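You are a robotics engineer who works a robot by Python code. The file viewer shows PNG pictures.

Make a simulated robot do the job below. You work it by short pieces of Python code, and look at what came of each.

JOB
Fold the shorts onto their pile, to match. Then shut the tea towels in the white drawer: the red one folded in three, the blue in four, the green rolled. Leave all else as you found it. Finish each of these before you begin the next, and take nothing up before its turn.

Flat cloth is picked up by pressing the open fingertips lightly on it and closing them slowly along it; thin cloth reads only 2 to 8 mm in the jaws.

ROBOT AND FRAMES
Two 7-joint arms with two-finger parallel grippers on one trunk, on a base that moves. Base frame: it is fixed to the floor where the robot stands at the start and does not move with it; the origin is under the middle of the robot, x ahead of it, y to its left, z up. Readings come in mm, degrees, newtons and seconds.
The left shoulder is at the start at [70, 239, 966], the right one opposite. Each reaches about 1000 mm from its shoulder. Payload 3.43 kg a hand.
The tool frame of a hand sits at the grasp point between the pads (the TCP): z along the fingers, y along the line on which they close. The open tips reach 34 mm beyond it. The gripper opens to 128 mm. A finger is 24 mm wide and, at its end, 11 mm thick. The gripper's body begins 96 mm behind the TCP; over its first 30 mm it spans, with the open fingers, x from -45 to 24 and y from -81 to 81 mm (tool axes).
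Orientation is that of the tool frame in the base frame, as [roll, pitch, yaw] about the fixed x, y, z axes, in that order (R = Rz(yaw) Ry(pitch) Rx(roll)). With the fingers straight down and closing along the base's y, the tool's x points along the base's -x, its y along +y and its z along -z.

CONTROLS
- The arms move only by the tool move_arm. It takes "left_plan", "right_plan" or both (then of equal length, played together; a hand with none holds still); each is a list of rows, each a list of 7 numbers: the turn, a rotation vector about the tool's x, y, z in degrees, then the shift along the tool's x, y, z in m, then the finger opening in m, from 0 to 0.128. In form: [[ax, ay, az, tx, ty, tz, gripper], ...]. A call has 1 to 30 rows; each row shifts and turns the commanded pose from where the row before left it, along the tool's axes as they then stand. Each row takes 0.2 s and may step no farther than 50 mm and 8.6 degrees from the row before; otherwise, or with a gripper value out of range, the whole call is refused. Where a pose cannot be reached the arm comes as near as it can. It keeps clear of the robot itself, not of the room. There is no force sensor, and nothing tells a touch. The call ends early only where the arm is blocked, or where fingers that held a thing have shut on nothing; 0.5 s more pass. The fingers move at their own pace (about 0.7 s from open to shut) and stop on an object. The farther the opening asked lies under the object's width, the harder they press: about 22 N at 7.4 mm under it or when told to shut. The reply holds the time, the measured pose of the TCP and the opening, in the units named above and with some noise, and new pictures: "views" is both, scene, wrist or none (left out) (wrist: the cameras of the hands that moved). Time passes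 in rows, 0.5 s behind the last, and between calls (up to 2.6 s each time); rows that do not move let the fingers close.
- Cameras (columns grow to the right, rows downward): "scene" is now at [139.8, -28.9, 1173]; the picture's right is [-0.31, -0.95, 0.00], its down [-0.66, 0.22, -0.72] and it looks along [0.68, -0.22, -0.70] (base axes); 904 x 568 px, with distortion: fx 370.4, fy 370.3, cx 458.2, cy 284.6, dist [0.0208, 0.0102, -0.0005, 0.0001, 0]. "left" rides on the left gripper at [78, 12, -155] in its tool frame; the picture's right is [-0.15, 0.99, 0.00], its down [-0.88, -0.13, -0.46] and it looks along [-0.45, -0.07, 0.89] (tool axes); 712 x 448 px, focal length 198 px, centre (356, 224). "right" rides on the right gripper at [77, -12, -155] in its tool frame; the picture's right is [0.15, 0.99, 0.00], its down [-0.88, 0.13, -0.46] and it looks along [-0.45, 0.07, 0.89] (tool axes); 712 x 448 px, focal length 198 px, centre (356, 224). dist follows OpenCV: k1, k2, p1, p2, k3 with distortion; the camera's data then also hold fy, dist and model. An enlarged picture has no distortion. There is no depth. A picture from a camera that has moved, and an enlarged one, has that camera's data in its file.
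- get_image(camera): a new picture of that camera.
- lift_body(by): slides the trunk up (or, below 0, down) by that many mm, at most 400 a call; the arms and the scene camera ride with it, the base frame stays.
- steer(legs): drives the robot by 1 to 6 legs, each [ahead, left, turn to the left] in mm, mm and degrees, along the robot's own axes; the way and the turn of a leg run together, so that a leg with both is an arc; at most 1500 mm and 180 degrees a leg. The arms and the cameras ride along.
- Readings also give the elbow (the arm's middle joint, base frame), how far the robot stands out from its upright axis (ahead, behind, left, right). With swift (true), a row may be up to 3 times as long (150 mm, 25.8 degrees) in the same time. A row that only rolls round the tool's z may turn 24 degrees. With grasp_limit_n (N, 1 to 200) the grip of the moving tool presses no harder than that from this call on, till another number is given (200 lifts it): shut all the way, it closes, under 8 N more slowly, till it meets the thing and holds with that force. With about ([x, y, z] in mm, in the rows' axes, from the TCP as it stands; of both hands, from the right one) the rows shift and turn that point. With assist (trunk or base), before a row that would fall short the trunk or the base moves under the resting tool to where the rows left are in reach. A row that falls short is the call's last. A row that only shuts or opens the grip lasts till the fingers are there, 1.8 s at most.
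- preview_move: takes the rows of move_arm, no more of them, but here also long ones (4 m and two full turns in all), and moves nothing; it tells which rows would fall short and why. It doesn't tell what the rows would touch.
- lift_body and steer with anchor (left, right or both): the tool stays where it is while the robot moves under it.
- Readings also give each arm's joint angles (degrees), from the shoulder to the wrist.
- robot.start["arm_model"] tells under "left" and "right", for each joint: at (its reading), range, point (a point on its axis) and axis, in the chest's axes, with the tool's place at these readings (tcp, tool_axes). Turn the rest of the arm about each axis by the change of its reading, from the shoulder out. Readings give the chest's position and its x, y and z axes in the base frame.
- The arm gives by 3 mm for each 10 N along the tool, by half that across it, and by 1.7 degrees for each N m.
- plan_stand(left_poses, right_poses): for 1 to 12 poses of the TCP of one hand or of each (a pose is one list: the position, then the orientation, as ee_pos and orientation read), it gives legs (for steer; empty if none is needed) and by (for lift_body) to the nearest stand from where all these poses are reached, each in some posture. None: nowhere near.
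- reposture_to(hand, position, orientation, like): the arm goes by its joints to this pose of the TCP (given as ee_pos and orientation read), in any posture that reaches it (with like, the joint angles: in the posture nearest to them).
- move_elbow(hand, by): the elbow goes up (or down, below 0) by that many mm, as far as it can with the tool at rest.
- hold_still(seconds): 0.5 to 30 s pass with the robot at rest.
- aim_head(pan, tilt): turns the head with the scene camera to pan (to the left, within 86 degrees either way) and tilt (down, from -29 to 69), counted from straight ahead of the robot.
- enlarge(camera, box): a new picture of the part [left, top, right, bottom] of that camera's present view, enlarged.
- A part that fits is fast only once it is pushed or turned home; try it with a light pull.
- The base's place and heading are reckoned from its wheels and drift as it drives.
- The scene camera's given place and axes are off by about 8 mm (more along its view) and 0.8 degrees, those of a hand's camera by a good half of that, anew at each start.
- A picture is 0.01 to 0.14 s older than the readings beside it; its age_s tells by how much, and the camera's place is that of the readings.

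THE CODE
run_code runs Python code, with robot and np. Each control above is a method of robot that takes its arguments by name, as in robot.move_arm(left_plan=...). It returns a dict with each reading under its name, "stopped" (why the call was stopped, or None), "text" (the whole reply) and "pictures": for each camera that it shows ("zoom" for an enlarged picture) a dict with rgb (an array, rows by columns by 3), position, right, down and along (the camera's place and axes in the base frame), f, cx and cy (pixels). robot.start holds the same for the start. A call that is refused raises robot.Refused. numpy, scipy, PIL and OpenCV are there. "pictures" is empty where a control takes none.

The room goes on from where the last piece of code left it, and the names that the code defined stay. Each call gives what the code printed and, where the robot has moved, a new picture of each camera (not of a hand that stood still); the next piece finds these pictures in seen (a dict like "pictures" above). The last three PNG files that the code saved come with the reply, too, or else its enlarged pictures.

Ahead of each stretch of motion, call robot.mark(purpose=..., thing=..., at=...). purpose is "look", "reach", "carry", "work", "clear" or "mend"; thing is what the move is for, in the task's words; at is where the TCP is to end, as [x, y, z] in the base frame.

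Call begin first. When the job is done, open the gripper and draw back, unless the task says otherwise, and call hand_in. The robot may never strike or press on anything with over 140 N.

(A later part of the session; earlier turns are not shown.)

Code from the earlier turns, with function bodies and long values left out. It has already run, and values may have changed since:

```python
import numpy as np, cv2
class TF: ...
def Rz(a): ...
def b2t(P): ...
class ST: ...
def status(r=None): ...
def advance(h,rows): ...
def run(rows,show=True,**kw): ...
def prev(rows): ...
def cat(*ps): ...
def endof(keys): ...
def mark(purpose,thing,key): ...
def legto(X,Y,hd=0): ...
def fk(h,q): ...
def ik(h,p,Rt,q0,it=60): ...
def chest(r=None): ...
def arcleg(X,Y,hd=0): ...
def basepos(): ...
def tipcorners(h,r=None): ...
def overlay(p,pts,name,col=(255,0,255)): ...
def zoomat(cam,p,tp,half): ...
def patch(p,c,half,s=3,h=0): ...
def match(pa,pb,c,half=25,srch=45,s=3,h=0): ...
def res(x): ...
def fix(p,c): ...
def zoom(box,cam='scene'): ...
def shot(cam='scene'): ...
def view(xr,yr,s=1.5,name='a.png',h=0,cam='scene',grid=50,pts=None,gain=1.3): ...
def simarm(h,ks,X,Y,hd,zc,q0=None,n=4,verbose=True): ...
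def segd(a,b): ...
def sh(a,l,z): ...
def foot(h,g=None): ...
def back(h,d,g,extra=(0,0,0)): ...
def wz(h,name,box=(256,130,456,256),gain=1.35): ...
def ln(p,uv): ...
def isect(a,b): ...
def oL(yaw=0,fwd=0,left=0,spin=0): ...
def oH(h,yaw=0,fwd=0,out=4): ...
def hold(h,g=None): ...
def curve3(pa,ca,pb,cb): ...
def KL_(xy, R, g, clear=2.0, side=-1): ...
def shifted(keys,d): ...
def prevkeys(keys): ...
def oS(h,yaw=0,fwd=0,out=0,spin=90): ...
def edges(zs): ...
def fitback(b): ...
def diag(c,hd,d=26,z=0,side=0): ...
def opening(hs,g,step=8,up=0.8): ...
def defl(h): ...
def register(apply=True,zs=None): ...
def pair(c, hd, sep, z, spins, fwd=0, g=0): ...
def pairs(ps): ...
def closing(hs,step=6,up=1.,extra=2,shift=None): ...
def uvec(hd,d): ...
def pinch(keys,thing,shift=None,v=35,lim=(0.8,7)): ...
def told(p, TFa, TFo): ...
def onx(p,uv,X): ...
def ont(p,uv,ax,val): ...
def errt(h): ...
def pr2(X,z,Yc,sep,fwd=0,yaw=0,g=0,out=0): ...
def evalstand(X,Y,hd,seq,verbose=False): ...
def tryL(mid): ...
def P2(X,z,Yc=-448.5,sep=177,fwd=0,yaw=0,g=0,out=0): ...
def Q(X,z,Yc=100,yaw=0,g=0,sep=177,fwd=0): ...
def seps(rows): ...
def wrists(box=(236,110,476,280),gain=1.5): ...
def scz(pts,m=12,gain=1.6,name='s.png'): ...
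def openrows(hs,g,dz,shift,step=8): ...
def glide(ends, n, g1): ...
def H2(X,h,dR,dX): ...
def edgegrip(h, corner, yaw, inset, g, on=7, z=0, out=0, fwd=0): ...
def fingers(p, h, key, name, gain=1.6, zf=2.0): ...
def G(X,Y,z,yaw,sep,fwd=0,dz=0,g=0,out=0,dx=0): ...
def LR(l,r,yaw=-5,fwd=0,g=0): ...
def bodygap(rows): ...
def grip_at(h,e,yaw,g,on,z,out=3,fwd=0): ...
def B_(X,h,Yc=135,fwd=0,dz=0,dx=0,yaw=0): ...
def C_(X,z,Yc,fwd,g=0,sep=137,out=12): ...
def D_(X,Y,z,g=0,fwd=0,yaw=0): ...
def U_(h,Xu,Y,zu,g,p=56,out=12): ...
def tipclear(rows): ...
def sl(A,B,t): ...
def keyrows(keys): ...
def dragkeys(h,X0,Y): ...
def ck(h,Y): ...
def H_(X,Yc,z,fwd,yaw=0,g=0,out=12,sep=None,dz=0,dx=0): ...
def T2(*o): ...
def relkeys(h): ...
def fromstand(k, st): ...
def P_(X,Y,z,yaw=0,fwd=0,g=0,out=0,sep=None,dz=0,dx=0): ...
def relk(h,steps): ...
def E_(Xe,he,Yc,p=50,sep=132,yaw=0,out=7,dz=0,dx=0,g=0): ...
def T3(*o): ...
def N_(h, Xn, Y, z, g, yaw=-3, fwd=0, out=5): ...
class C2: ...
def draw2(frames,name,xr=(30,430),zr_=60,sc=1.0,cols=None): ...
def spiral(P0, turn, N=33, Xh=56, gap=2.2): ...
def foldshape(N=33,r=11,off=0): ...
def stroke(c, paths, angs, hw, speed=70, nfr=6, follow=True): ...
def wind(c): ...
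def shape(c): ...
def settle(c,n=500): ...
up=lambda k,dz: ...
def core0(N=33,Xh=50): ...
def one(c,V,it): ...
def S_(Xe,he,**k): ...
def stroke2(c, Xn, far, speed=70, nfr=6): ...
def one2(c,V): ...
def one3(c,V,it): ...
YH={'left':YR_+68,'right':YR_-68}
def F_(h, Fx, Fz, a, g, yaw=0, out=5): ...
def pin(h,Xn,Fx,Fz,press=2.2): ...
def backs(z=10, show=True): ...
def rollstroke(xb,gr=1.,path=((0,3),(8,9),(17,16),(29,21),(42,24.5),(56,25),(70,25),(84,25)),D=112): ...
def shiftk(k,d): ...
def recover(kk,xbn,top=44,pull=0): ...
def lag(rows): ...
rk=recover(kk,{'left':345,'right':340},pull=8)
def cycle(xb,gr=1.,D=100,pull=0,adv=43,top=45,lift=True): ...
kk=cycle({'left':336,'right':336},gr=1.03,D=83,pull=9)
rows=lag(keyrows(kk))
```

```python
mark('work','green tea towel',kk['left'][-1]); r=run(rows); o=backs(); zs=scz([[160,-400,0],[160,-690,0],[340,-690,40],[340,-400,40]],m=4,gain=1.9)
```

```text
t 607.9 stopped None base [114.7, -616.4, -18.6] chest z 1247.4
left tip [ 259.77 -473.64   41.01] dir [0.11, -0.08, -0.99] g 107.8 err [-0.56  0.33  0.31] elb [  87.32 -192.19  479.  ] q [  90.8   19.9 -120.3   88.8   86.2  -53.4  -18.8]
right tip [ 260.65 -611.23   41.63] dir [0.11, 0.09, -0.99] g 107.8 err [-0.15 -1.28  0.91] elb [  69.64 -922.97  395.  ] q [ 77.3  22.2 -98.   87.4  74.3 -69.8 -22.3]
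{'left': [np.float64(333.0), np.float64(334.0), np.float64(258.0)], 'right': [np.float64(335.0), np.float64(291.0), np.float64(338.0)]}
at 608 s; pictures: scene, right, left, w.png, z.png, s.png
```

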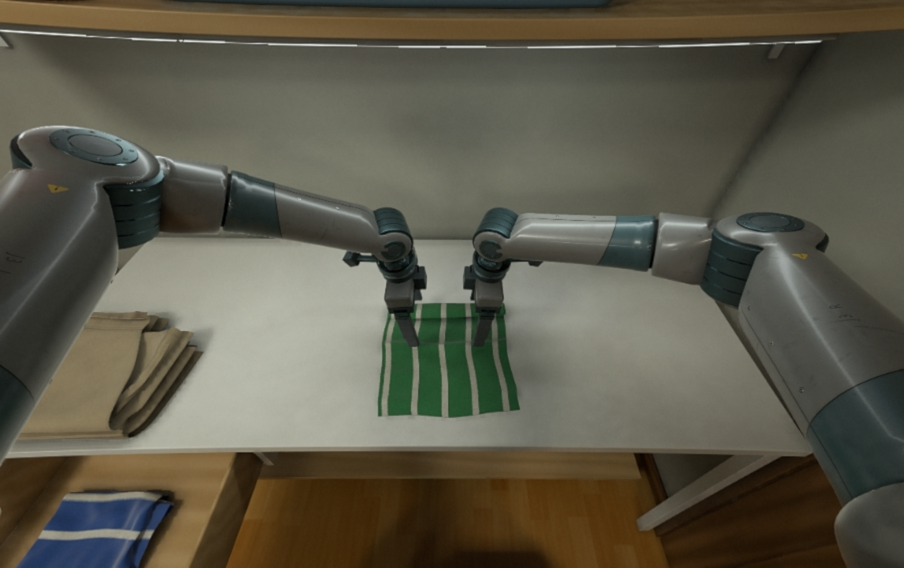

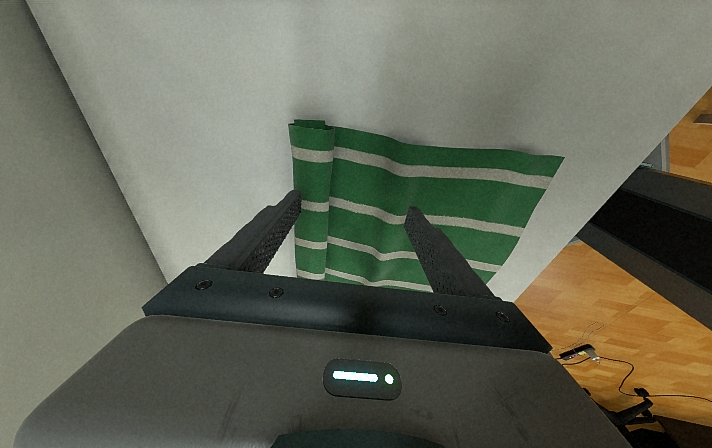

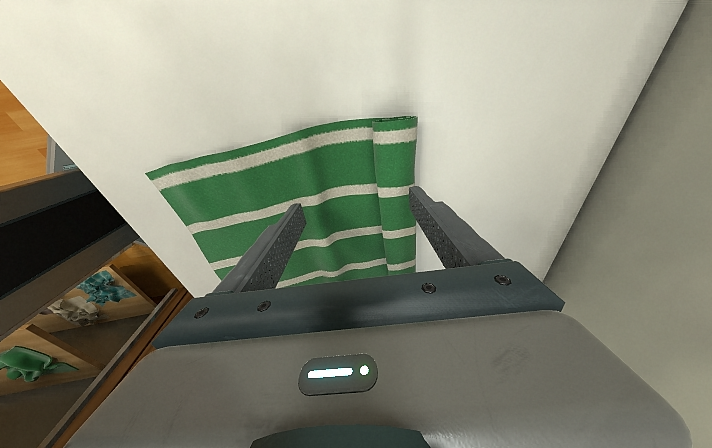

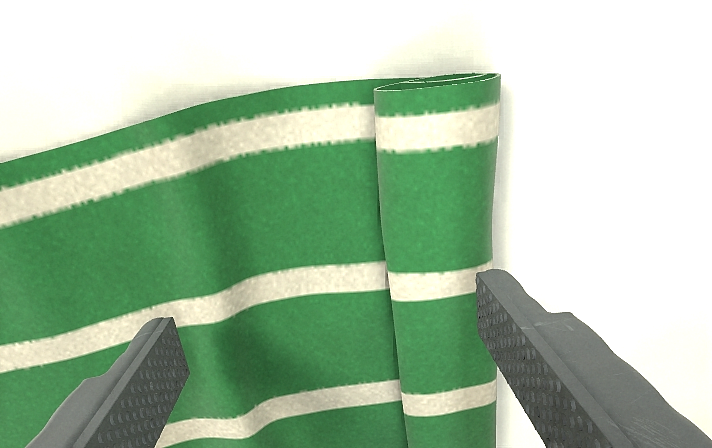

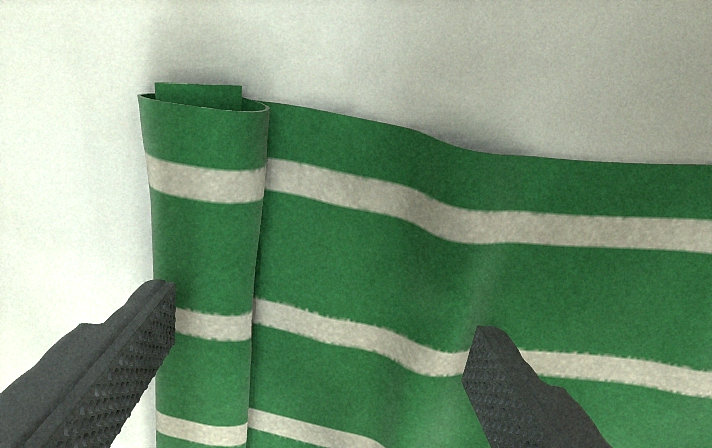

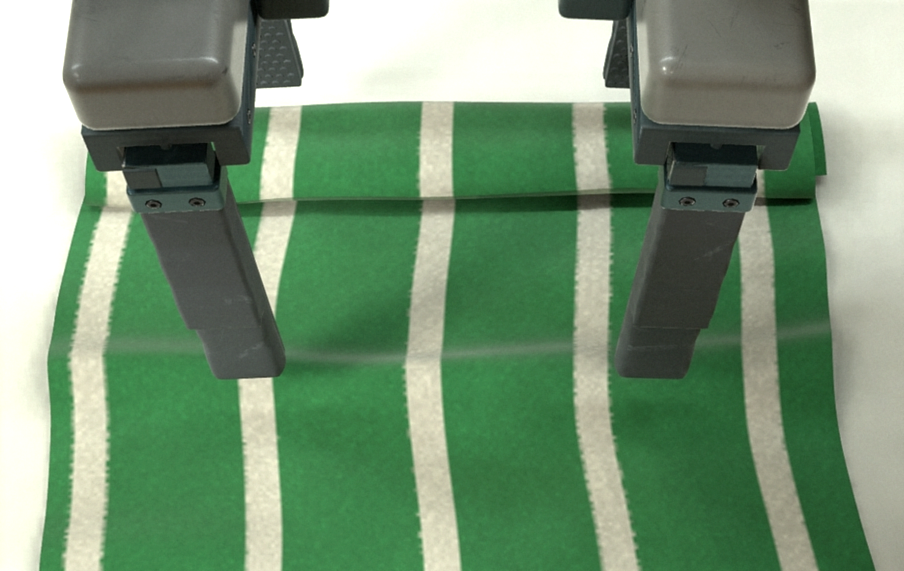

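```python
xb={'left':334,'right':335}
kk=rollstroke(xb,path=((0,3),(7,8),(14,13),(22,17.5),(31,21),(42,23)),D=112)
for h in kk: kk[h]=[F_(h,xb[h]+9,42,4,115)]+kk[h]
r=run(lag(keyrows(kk)))
zl,zr=wrists((296,105,446,225),gain=1.6); zs=scz([[200,-400,0],[200,-690,0],[340,-690,40],[340,-400,40]],m=4,gain=1.9)
```

```text
t 611.0 stopped None base [114.7, -616.4, -18.6] chest z 1245.6
left tip [ 256.1  -473.6    13.88] dir [0.22, -0.08, -0.97] g 70.0 err [-0.63  0.46  1.37] elb [  86.69 -190.29  467.  ] q [  89.6   20.  -123.6   93.5   72.1  -49.1   -6.7]
right tip [ 257.5  -610.89   14.81] dir [0.22, 0.09, -0.97] g 71.0 err [-0.67 -0.83  2.27] elb [  62.99 -931.5   379.  ] q [  75.3   23.4 -100.9   92.2   63.3  -65.5  -14.6]
at 611 s; pictures: scene, right, left, w.png, z.png, s.png
```

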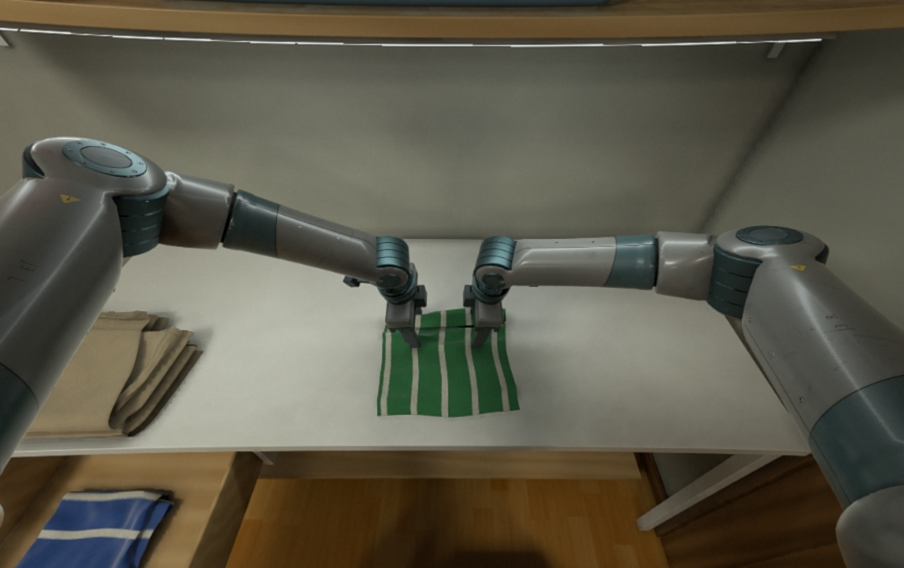

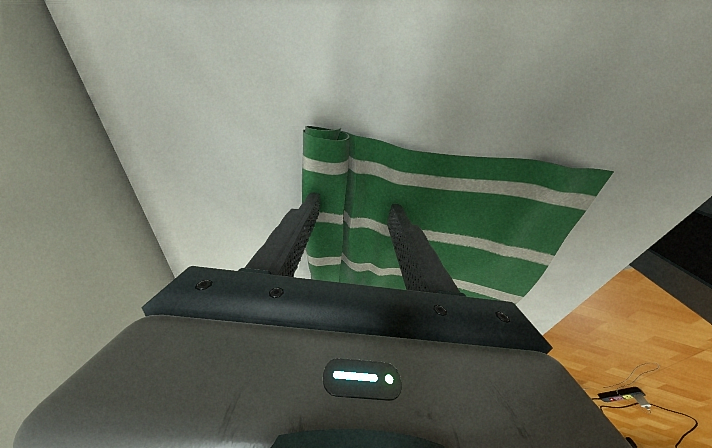

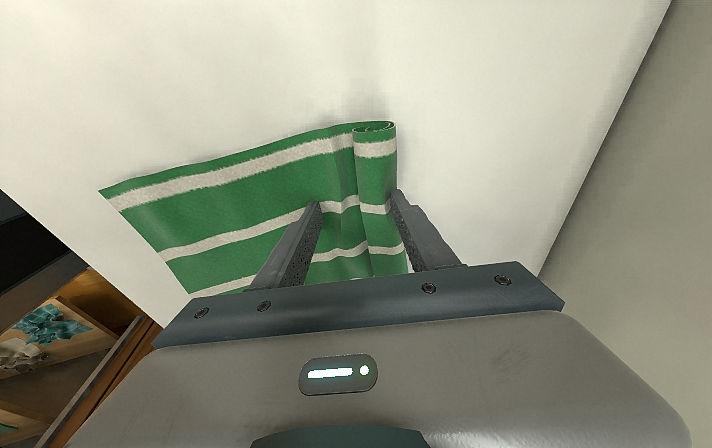

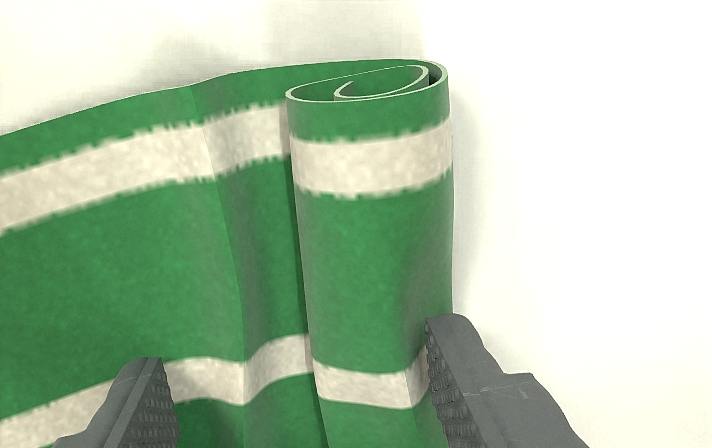

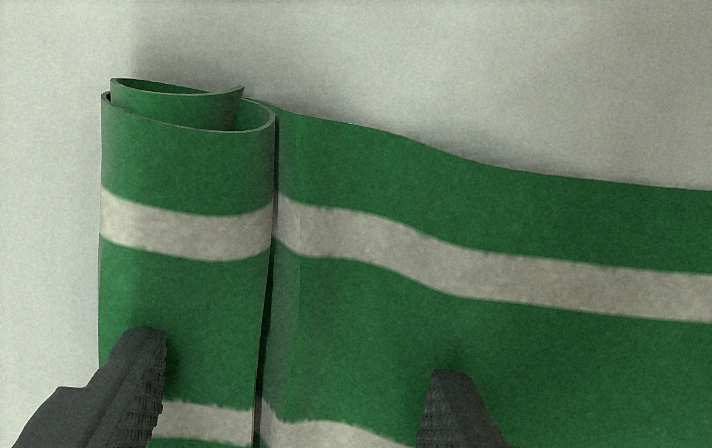

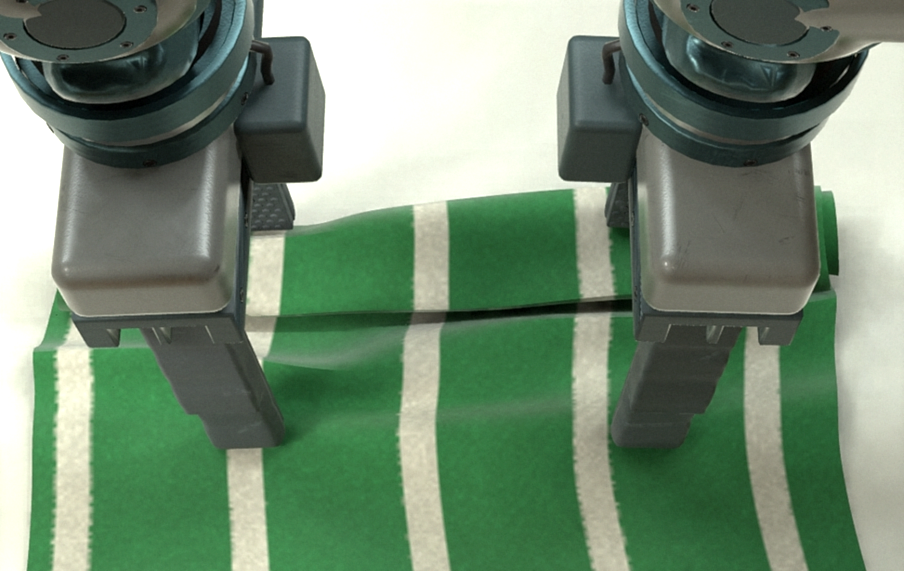

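```python
import inspect
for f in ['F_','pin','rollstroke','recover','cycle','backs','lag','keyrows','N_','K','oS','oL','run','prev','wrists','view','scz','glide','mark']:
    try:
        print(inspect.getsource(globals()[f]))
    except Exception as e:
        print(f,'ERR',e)
status()
```

```text
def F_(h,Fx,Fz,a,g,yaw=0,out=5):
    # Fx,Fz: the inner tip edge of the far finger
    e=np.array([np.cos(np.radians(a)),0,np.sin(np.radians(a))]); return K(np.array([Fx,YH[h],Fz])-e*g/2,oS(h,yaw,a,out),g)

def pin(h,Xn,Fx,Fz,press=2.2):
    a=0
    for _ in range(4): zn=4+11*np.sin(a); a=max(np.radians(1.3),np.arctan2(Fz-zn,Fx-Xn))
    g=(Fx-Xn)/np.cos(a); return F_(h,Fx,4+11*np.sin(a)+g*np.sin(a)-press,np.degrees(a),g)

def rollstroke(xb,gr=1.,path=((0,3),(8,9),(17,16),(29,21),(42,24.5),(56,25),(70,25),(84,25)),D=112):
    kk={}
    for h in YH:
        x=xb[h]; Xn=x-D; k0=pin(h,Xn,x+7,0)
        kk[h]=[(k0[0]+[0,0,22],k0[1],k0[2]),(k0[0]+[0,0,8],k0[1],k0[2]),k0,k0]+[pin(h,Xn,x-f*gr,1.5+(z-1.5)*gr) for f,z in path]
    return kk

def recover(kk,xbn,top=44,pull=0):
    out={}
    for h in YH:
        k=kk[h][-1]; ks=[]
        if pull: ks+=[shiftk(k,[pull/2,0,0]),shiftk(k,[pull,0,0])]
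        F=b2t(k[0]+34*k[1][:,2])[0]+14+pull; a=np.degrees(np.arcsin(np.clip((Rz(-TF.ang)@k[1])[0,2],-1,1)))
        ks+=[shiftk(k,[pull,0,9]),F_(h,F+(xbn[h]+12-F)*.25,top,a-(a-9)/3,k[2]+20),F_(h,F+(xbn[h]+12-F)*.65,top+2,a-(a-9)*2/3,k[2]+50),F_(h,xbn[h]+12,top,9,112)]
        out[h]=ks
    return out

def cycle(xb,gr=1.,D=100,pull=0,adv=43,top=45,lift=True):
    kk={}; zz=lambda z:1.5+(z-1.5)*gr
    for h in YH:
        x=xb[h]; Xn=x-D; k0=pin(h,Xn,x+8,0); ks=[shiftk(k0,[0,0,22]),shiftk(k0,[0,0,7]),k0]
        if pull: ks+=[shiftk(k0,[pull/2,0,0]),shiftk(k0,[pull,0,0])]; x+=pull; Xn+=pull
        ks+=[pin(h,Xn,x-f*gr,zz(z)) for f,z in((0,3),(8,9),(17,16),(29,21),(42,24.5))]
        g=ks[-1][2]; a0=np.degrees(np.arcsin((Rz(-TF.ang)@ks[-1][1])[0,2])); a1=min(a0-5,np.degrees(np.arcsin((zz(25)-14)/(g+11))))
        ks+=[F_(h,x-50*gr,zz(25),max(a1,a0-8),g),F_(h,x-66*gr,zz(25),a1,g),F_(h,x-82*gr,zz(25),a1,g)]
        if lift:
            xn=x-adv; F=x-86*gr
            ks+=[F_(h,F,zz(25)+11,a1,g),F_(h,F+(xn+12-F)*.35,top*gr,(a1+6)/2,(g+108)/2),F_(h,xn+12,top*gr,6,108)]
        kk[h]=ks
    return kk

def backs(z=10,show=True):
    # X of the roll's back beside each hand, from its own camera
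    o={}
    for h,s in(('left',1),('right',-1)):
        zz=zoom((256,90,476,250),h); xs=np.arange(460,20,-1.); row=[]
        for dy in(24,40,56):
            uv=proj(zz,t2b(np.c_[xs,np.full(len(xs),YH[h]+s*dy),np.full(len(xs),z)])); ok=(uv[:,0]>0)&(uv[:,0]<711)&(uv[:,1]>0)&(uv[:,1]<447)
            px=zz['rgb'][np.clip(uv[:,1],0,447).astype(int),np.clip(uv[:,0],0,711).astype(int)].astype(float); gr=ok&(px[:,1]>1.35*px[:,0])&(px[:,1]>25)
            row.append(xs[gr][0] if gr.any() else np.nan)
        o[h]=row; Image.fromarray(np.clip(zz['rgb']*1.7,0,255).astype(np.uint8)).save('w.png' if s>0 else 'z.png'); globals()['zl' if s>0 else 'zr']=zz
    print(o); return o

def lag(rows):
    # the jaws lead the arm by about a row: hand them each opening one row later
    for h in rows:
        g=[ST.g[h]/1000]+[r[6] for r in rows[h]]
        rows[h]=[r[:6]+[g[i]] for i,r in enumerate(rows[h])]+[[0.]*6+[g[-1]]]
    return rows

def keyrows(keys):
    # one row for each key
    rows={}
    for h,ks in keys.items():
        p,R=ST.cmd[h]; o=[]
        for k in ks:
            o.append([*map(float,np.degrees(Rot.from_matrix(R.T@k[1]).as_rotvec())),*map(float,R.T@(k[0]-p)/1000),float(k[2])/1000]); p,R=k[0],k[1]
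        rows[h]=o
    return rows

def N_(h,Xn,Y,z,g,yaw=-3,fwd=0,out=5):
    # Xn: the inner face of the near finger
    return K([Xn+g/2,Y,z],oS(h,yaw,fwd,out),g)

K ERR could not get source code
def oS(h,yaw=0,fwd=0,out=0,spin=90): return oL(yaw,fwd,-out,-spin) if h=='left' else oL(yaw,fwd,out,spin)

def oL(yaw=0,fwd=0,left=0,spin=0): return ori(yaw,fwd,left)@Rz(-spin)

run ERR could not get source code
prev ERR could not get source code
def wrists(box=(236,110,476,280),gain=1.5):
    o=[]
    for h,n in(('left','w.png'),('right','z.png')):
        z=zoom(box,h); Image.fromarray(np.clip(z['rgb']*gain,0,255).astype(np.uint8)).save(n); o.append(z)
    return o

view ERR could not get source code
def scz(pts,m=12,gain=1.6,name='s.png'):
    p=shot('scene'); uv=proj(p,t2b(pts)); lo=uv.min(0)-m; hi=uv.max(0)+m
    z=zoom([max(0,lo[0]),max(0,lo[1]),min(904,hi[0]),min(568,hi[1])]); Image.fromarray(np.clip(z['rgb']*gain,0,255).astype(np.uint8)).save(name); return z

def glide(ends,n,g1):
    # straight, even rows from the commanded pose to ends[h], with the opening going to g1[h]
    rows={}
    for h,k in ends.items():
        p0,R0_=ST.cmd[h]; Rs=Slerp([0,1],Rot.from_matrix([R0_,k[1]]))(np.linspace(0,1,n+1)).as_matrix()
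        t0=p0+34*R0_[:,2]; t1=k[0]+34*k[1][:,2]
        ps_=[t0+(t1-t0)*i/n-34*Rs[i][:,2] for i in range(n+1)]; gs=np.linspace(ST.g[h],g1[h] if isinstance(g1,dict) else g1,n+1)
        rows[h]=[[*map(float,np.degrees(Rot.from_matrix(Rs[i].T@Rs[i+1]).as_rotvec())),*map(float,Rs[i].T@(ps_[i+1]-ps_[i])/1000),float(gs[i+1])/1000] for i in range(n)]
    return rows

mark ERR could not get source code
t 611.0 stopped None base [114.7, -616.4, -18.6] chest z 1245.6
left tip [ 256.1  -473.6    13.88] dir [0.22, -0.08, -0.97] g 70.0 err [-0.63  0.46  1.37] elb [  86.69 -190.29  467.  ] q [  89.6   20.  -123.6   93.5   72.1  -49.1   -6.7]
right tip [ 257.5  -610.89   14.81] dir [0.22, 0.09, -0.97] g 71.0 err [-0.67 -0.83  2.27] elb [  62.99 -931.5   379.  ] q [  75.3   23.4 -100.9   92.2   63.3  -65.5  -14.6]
at 611 s; pictures: none, as the robot has not moved
```

```python
z=scz([[40,-390,0],[40,-700,0],[380,-390,0],[380,-700,0]])
zl,zr=wrists()
print([ (b2t(k[0]+34*k[1][:,2]).round(1),round(k[2],1)) for k in kk['left']])
```

```text
[(array([ 285.6, -474. ,   38. ]), 115), (array([ 281.5, -474. ,   25.4]), np.float64(119.0)), (array([ 281.5, -474. ,   11.4]), np.float64(119.0)), (array([ 281.5, -474. ,    3.4]), np.float64(119.0)), (array([ 281.5, -474. ,    3.4]), np.float64(119.0)), (array([ 278. , -474. ,    3.3]), np.float64(112.0)), (array([ 274.5, -474. ,    4. ]), np.float64(105.1)), (array([ 271. , -474. ,    6.8]), np.float64(98.3)), (array([ 267. , -474. ,    9.3]), np.float64(90.8)), (array([ 262.5, -474. ,   11.3]), np.float64(82.4)), (array([ 257. , -474. ,   12.6]), np.float64(71.9))]
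at 611 s; pictures: s.png, w.png, z.png
```

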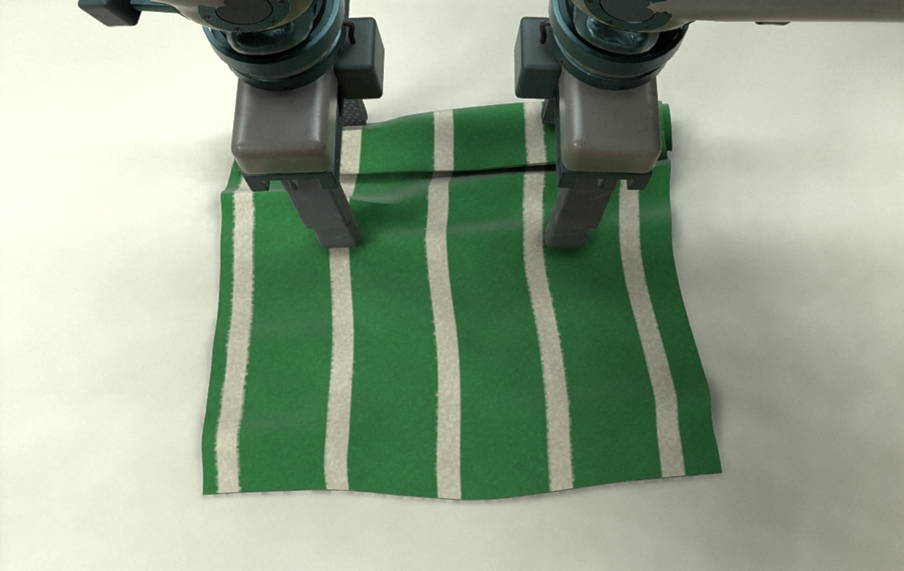

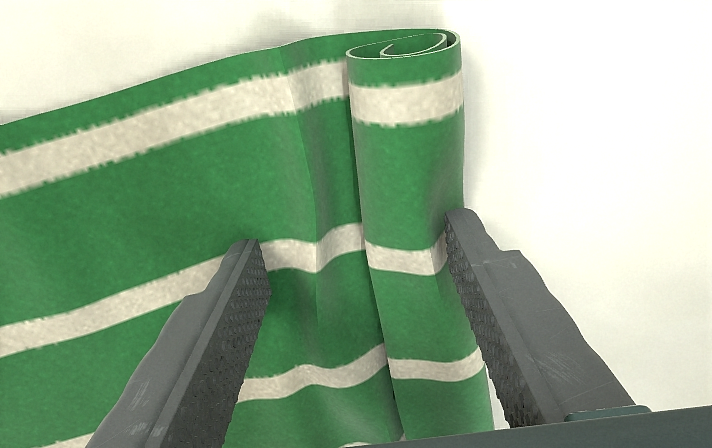

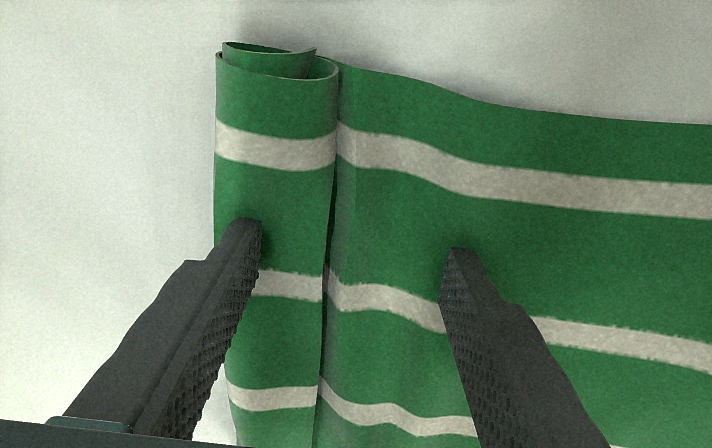

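```python
xb={'left':334,'right':335}
kk={h:[pin(h,xb[h]-112,xb[h]-f,z) for f,z in((55,23),(68,23),(80,23),(90,23))] for h in YH}
for h in YH: print([(b2t(k[0]+34*k[1][:,2]).round(1),round(k[2],1),round(np.degrees(np.arcsin((Rz(-TF.ang)@k[1])[0,2])),1)) for k in kk[h]])
rows=lag(keyrows(kk))
print([np.round(r,3) for r in rows['left']])
```

```text
[(array([ 250.5, -474. ,   12.8]), np.float64(59.2), np.float64(15.6)), (array([ 244. , -474. ,   13.1]), np.float64(46.6), np.float64(19.1)), (array([ 238. , -474. ,   13.5]), np.float64(35.1), np.float64(24.1)), (array([ 233., -474.,   14.]), np.float64(25.6), np.float64(30.7))]
[(array([ 251.5, -610. ,   12.8]), np.float64(59.2), np.float64(15.6)), (array([ 245. , -610. ,   13.1]), np.float64(46.6), np.float64(19.1)), (array([ 239. , -610. ,   13.5]), np.float64(35.1), np.float64(24.1)), (array([ 234., -610.,   14.]), np.float64(25.6), np.float64(30.7))]
[array([-2.44, -0.  ,  0.21, -0.  , -0.01, -0.  ,  0.07]), array([-3.52, -0.  ,  0.31, -0.  , -0.01, -0.  ,  0.06]), array([-4.98, -0.  ,  0.44, -0.  , -0.01, -0.  ,  0.05]), array([-6.63, -0.  ,  0.58, -0.  , -0.01, -0.  ,  0.04]), array([0.  , 0.  , 0.  , 0.  , 0.  , 0.  , 0.03])]
at 611 s; pictures: none, as the robot has not moved
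```

```python
kk={h:[pin(h,xb[h]-112,xb[h]-f,z) for f,z in((55,23),(68,22.5),(81,22))] for h in YH}
mark('work','green tea towel',kk['left'][-1])
r=run(lag(keyrows(kk)))
status()
z=scz([[40,-390,0],[40,-700,0],[380,-390,0],[380,-700,0]])
zl,zr=wrists()
```

```text
t 616.9 stopped None base [114.7, -616.4, -18.6] chest z 1245.6
left tip [ 236.94 -473.47   14.84] dir [0.4, -0.09, -0.91] g 33.9 err [-0.35  0.7   1.9 ] elb [  81.01 -176.37  458.  ] q [  88.5   21.9 -125.4  104.9   48.1  -53.2   13.9]
right tip [ 238.05 -611.22   15.54] dir [0.4, 0.09, -0.91] g 34.3 err [-0.79 -0.99  2.6 ] elb [  53.49 -947.3   369.  ] q [  73.8   25.7 -103.8  103.6   45.4  -67.3   -0.6]
t 616.9 stopped None base [114.7, -616.4, -18.6] chest z 1245.6
left tip [ 236.94 -473.47   14.84] dir [0.4, -0.09, -0.91] g 33.9 err [-0.35  0.7   1.9 ] elb [  81.01 -176.37  458.  ] q [  88.5   21.9 -125.4  104.9   48.1  -53.2   13.9]
right tip [ 238.05 -611.22   15.54] dir [0.4, 0.09, -0.91] g 34.3 err [-0.79 -0.99  2.6 ] elb [  53.49 -947.3   369.  ] q [  73.8   25.7 -103.8  103.6   45.4  -67.3   -0.6]
at 617 s; pictures: scene, right, left, s.png, w.png, z.png
```

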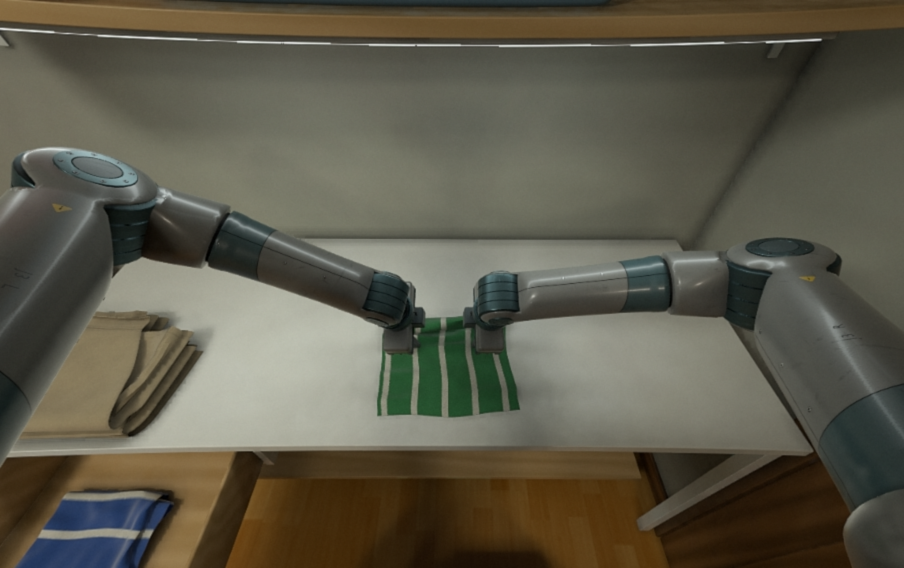

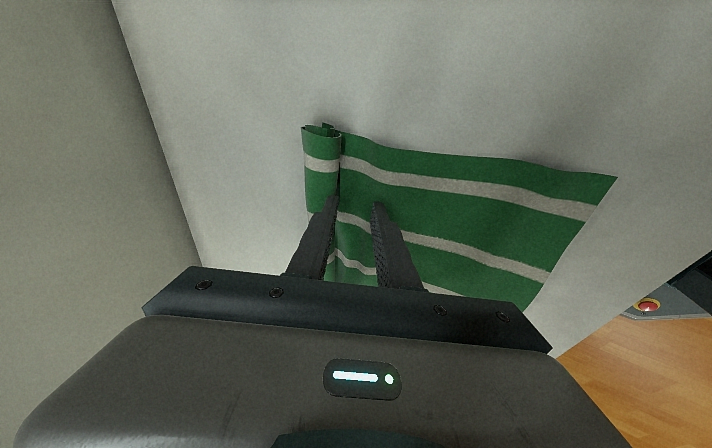

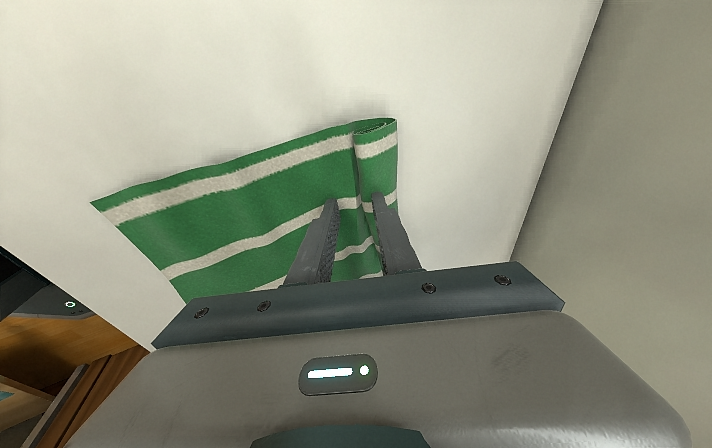

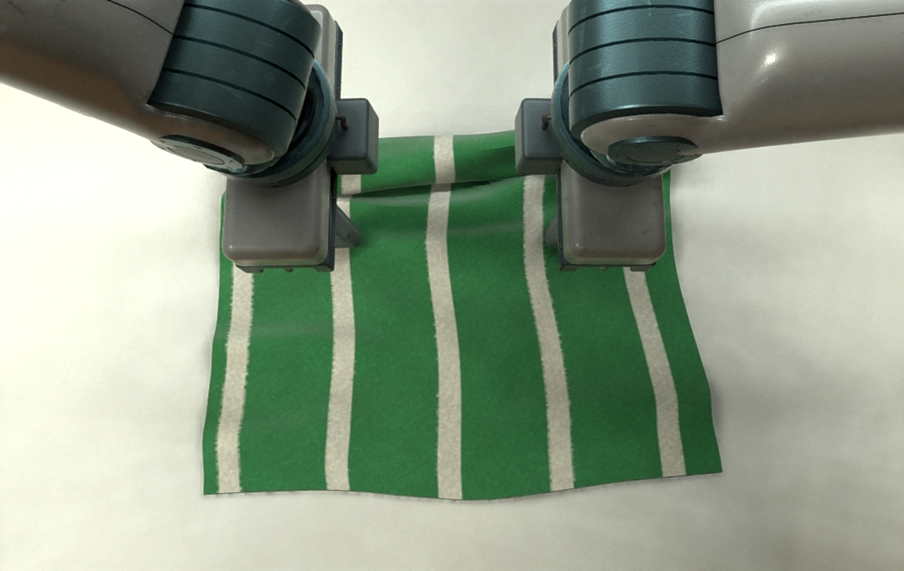

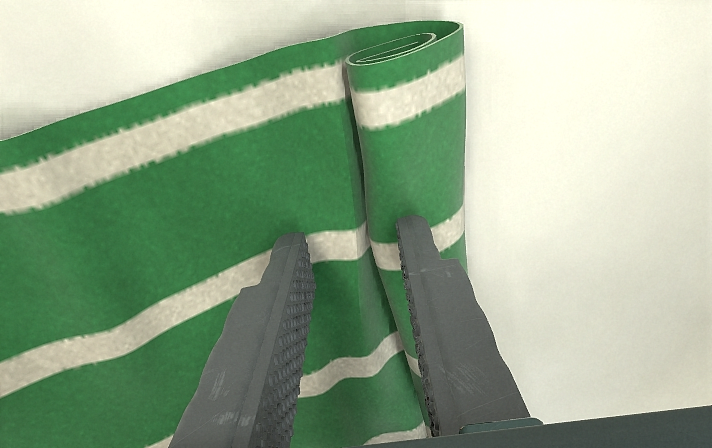

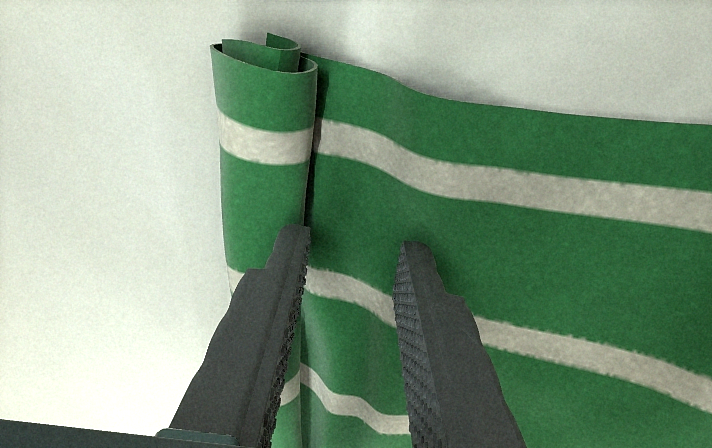

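```python
for nm,p,pts in (('L',zl,[(346,62),(463,25),(352,95),(465,60),(366,200),(465,200),(370,250),(465,240)]),('R',zr,[(317,65),(212,46),(315,140),(218,125),(308,220),(224,230)])):
    for uv in pts:
        print(nm,uv,[np.round(ont(p,uv,2,zv),0)[:2] for zv in (5,15,25)])
backs()
```

```text
L (346, 62) [array([ 250., -409.]), array([ 246., -407.]), array([ 242., -406.])]
L (463, 25) [array([ 298., -406.]), array([ 291., -404.]), array([ 285., -403.])]
L (352, 95) [array([ 250., -420.]), array([ 246., -418.]), array([ 242., -416.])]
L (465, 60) [array([ 298., -417.]), array([ 291., -416.]), array([ 285., -414.])]
L (366, 200) [array([ 250., -460.]), array([ 246., -455.]), array([ 242., -451.])]
L (465, 200) [array([ 296., -473.]), array([ 289., -468.]), array([ 283., -463.])]
L (370, 250) [array([ 248., -481.]), array([ 244., -476.]), array([ 241., -470.])]
L (465, 240) [array([ 295., -492.]), array([ 288., -486.]), array([ 282., -480.])]
R (317, 65) [array([ 266., -675.]), array([ 260., -677.]), array([ 255., -679.])]
R (212, 46) [array([ 311., -673.]), array([ 303., -675.]), array([ 296., -677.])]
R (315, 140) [array([ 263., -649.]), array([ 258., -652.]), array([ 253., -655.])]
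R (218, 125) [array([ 308., -644.]), array([ 300., -648.]), array([ 293., -651.])]
R (308, 220) [array([ 262., -616.]), array([ 257., -621.]), array([ 252., -626.])]
R (224, 230) [array([ 303., -598.]), array([ 296., -604.]), array([ 289., -610.])]
{'left': [np.float64(292.0), np.float64(293.0), np.float64(278.0)], 'right': [np.float64(301.0), np.float64(297.0), np.float64(305.0)]}
at 617 s; pictures: w.png, z.png
```

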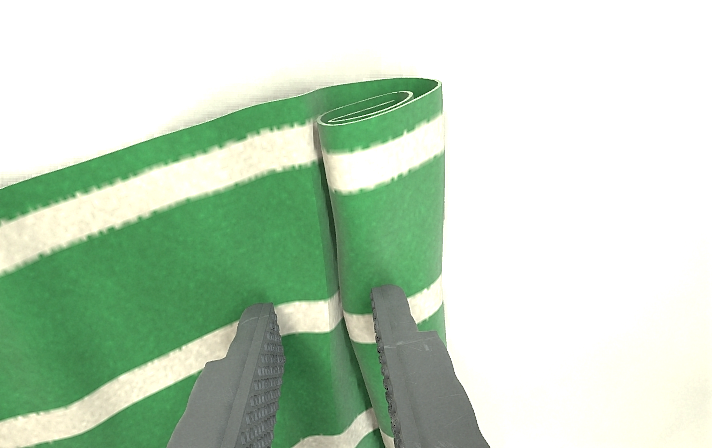

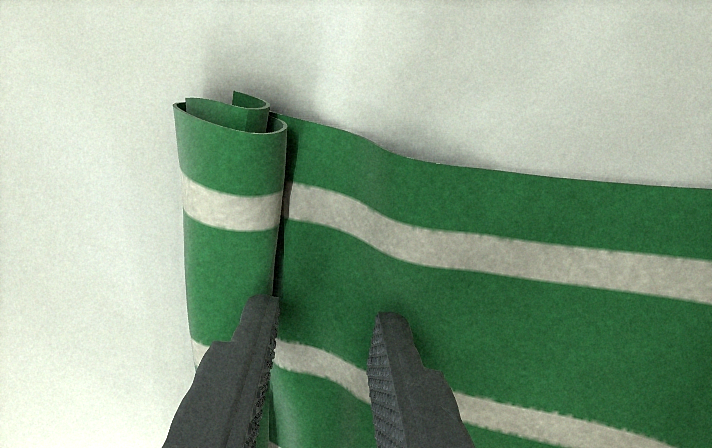

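```python
rk=recover(kk,{'left':294,'right':301},top=42)
for h in YH: print([(b2t(k[0]+34*k[1][:,2]).round(1),round(k[2],1),round(np.degrees(np.arcsin((Rz(-TF.ang)@k[1])[0,2])),1)) for k in rk[h]])
mark('reach','green tea towel',rk['left'][-1])
r=run(lag(keyrows(rk)))
z=scz([[40,-390,0],[40,-700,0],[380,-390,0],[380,-700,0]])
bk=backs()
```

```text
[(array([ 237.5, -474. ,   21.9]), np.float64(33.8), np.float64(23.4)), (array([ 239.6, -474. ,   33.4]), np.float64(53.8), np.float64(18.6)), (array([ 246.2, -474. ,   34. ]), np.float64(83.8), np.float64(13.8)), (array([ 250.7, -474. ,   33.2]), 112, np.float64(9.0))]
[(array([ 238.5, -610. ,   21.9]), np.float64(33.8), np.float64(23.4)), (array([ 242.1, -610. ,   33.4]), np.float64(53.8), np.float64(18.6)), (array([ 251.1, -610. ,   34. ]), np.float64(83.8), np.float64(13.8)), (array([ 257.7, -610. ,   33.2]), 112, np.float64(9.0))]
t 618.7 stopped None base [114.7, -616.4, -18.6] chest z 1244.7
left tip [ 250.57 -473.78   33.15] dir [0.16, -0.08, -0.98] g 112.3 err [-0.18  0.15 -0.09] elb [  87.95 -194.09  489.  ] q [  92.9   19.5 -124.8   93.2   81.1  -49.1  -11.6]
right tip [ 258.02 -610.88   34.48] dir [0.16, 0.09, -0.98] g 111.6 err [-0.11 -1.05  1.21] elb [  68.37 -928.66  394.  ] q [ 77.5  23.1 -99.9  90.5  70.4 -67.5 -18.1]
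{'left': [np.float64(294.0), np.float64(295.0), nan], 'right': [np.float64(302.0), np.float64(171.0), np.float64(306.0)]}
at 619 s; pictures: scene, right, left, s.png, w.png, z.png
```

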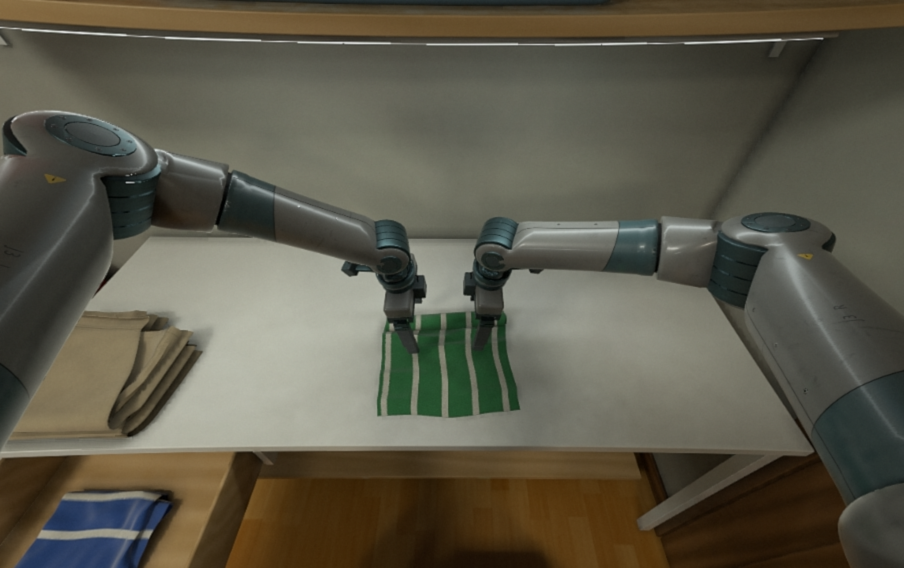

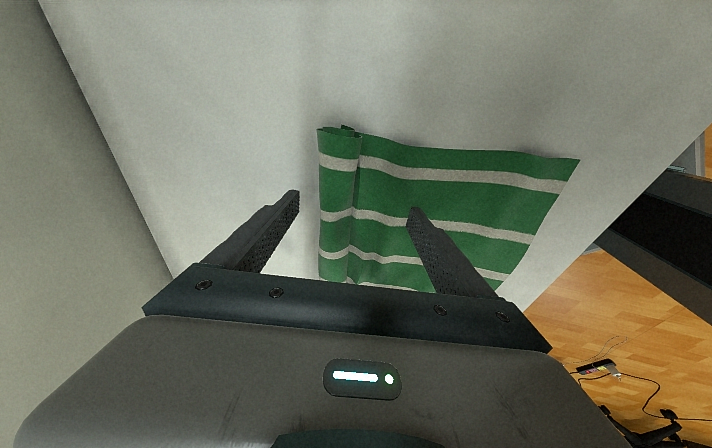

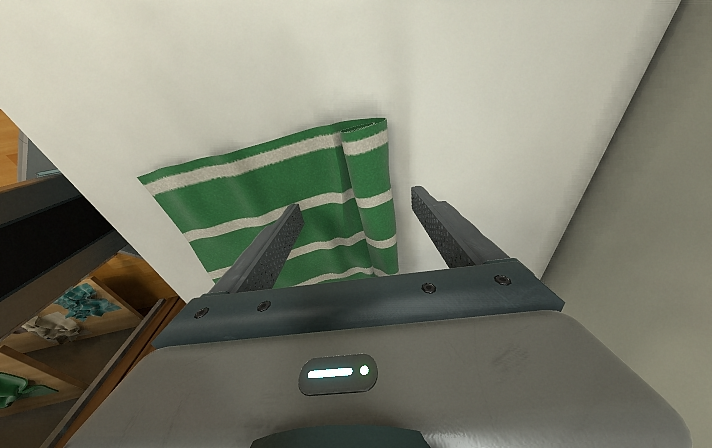

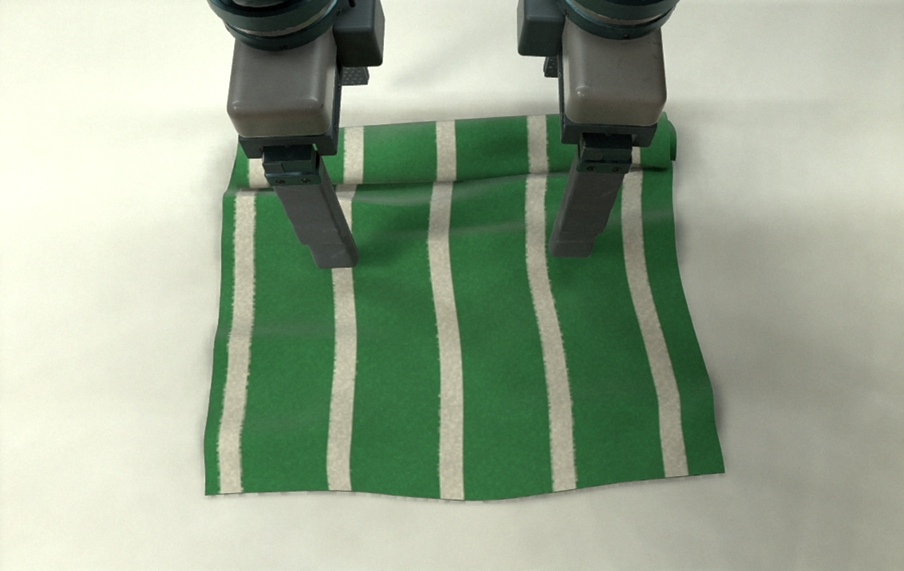

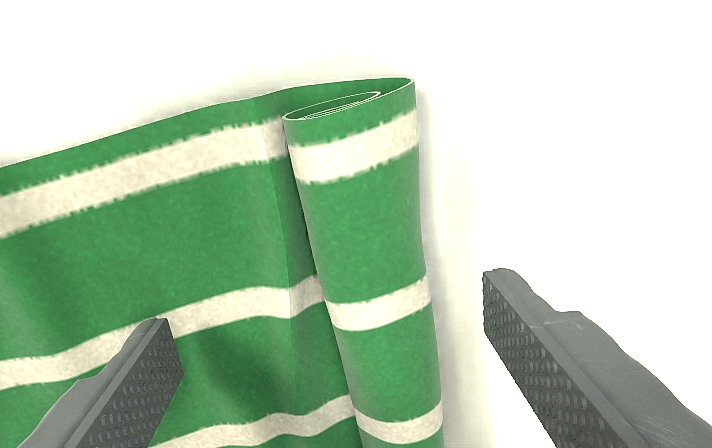

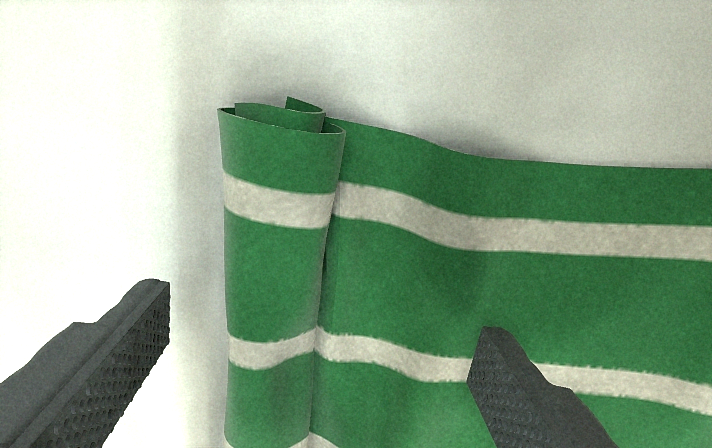

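```python
PATH=((0,3),(8,9),(17,16),(29,21),(42,23.5),(55,23.5),(68,23),(82,22.5))
xb={'left':295,'right':302}
kk=rollstroke(xb,path=PATH,D=112)
for h in YH: kk[h]=kk[h][:3]+kk[h][4:]
rows=lag(keyrows(kk))
print(np.round(rows['left'],3))
mark('work','green tea towel',kk['left'][-1])
r=run(rows)
z=scz([[40,-390,0],[40,-700,0],[380,-390,0],[380,-700,0]])
bk=backs()
```

```text
[[ 7.67  0.   -0.67  0.   -0.01  0.01  0.11]
 [ 0.    0.    0.    0.   -0.    0.01  0.12]
 [ 0.    0.    0.    0.   -0.    0.01  0.12]
 [ 0.    0.    0.   -0.   -0.   -0.    0.12]
 [-1.19 -0.    0.1  -0.   -0.01 -0.    0.11]
 [-3.96 -0.    0.35 -0.   -0.01 -0.    0.1 ]
 [-3.79 -0.    0.33 -0.   -0.01 -0.    0.1 ]
 [-3.3  -0.    0.29 -0.   -0.01 -0.    0.08]
 [-2.5  -0.    0.22 -0.   -0.01 -0.    0.07]
 [-3.12  0.    0.27 -0.   -0.01 -0.    0.06]
 [-5.45 -0.    0.48 -0.   -0.01 -0.    0.05]
 [ 0.    0.    0.    0.    0.    0.    0.03]]
t 626.1 stopped None base [114.7, -616.4, -18.6] chest z 1243.9
left tip [ 197.08 -473.82   15.32] dir [0.42, -0.08, -0.91] g 33.2 err [-0.87  0.36  2.03] elb [  78.49 -168.78  448.  ] q [  87.3   22.9 -125.1  112.5   42.   -59.2   20.3]
right tip [ 204.31 -611.49   15.62] dir [0.42, 0.08, -0.91] g 32.5 err [-1.1  -1.04  2.33] elb [  51.27 -953.31  367.  ] q [  73.9   26.4 -106.2  110.1   41.3  -70.2    6. ]
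{'left': [np.float64(242.0), np.float64(242.0), np.float64(237.0)], 'right': [np.float64(271.0), np.float64(273.0), np.float64(275.0)]}
at 626 s; pictures: scene, right, left, s.png, w.png, z.png
```

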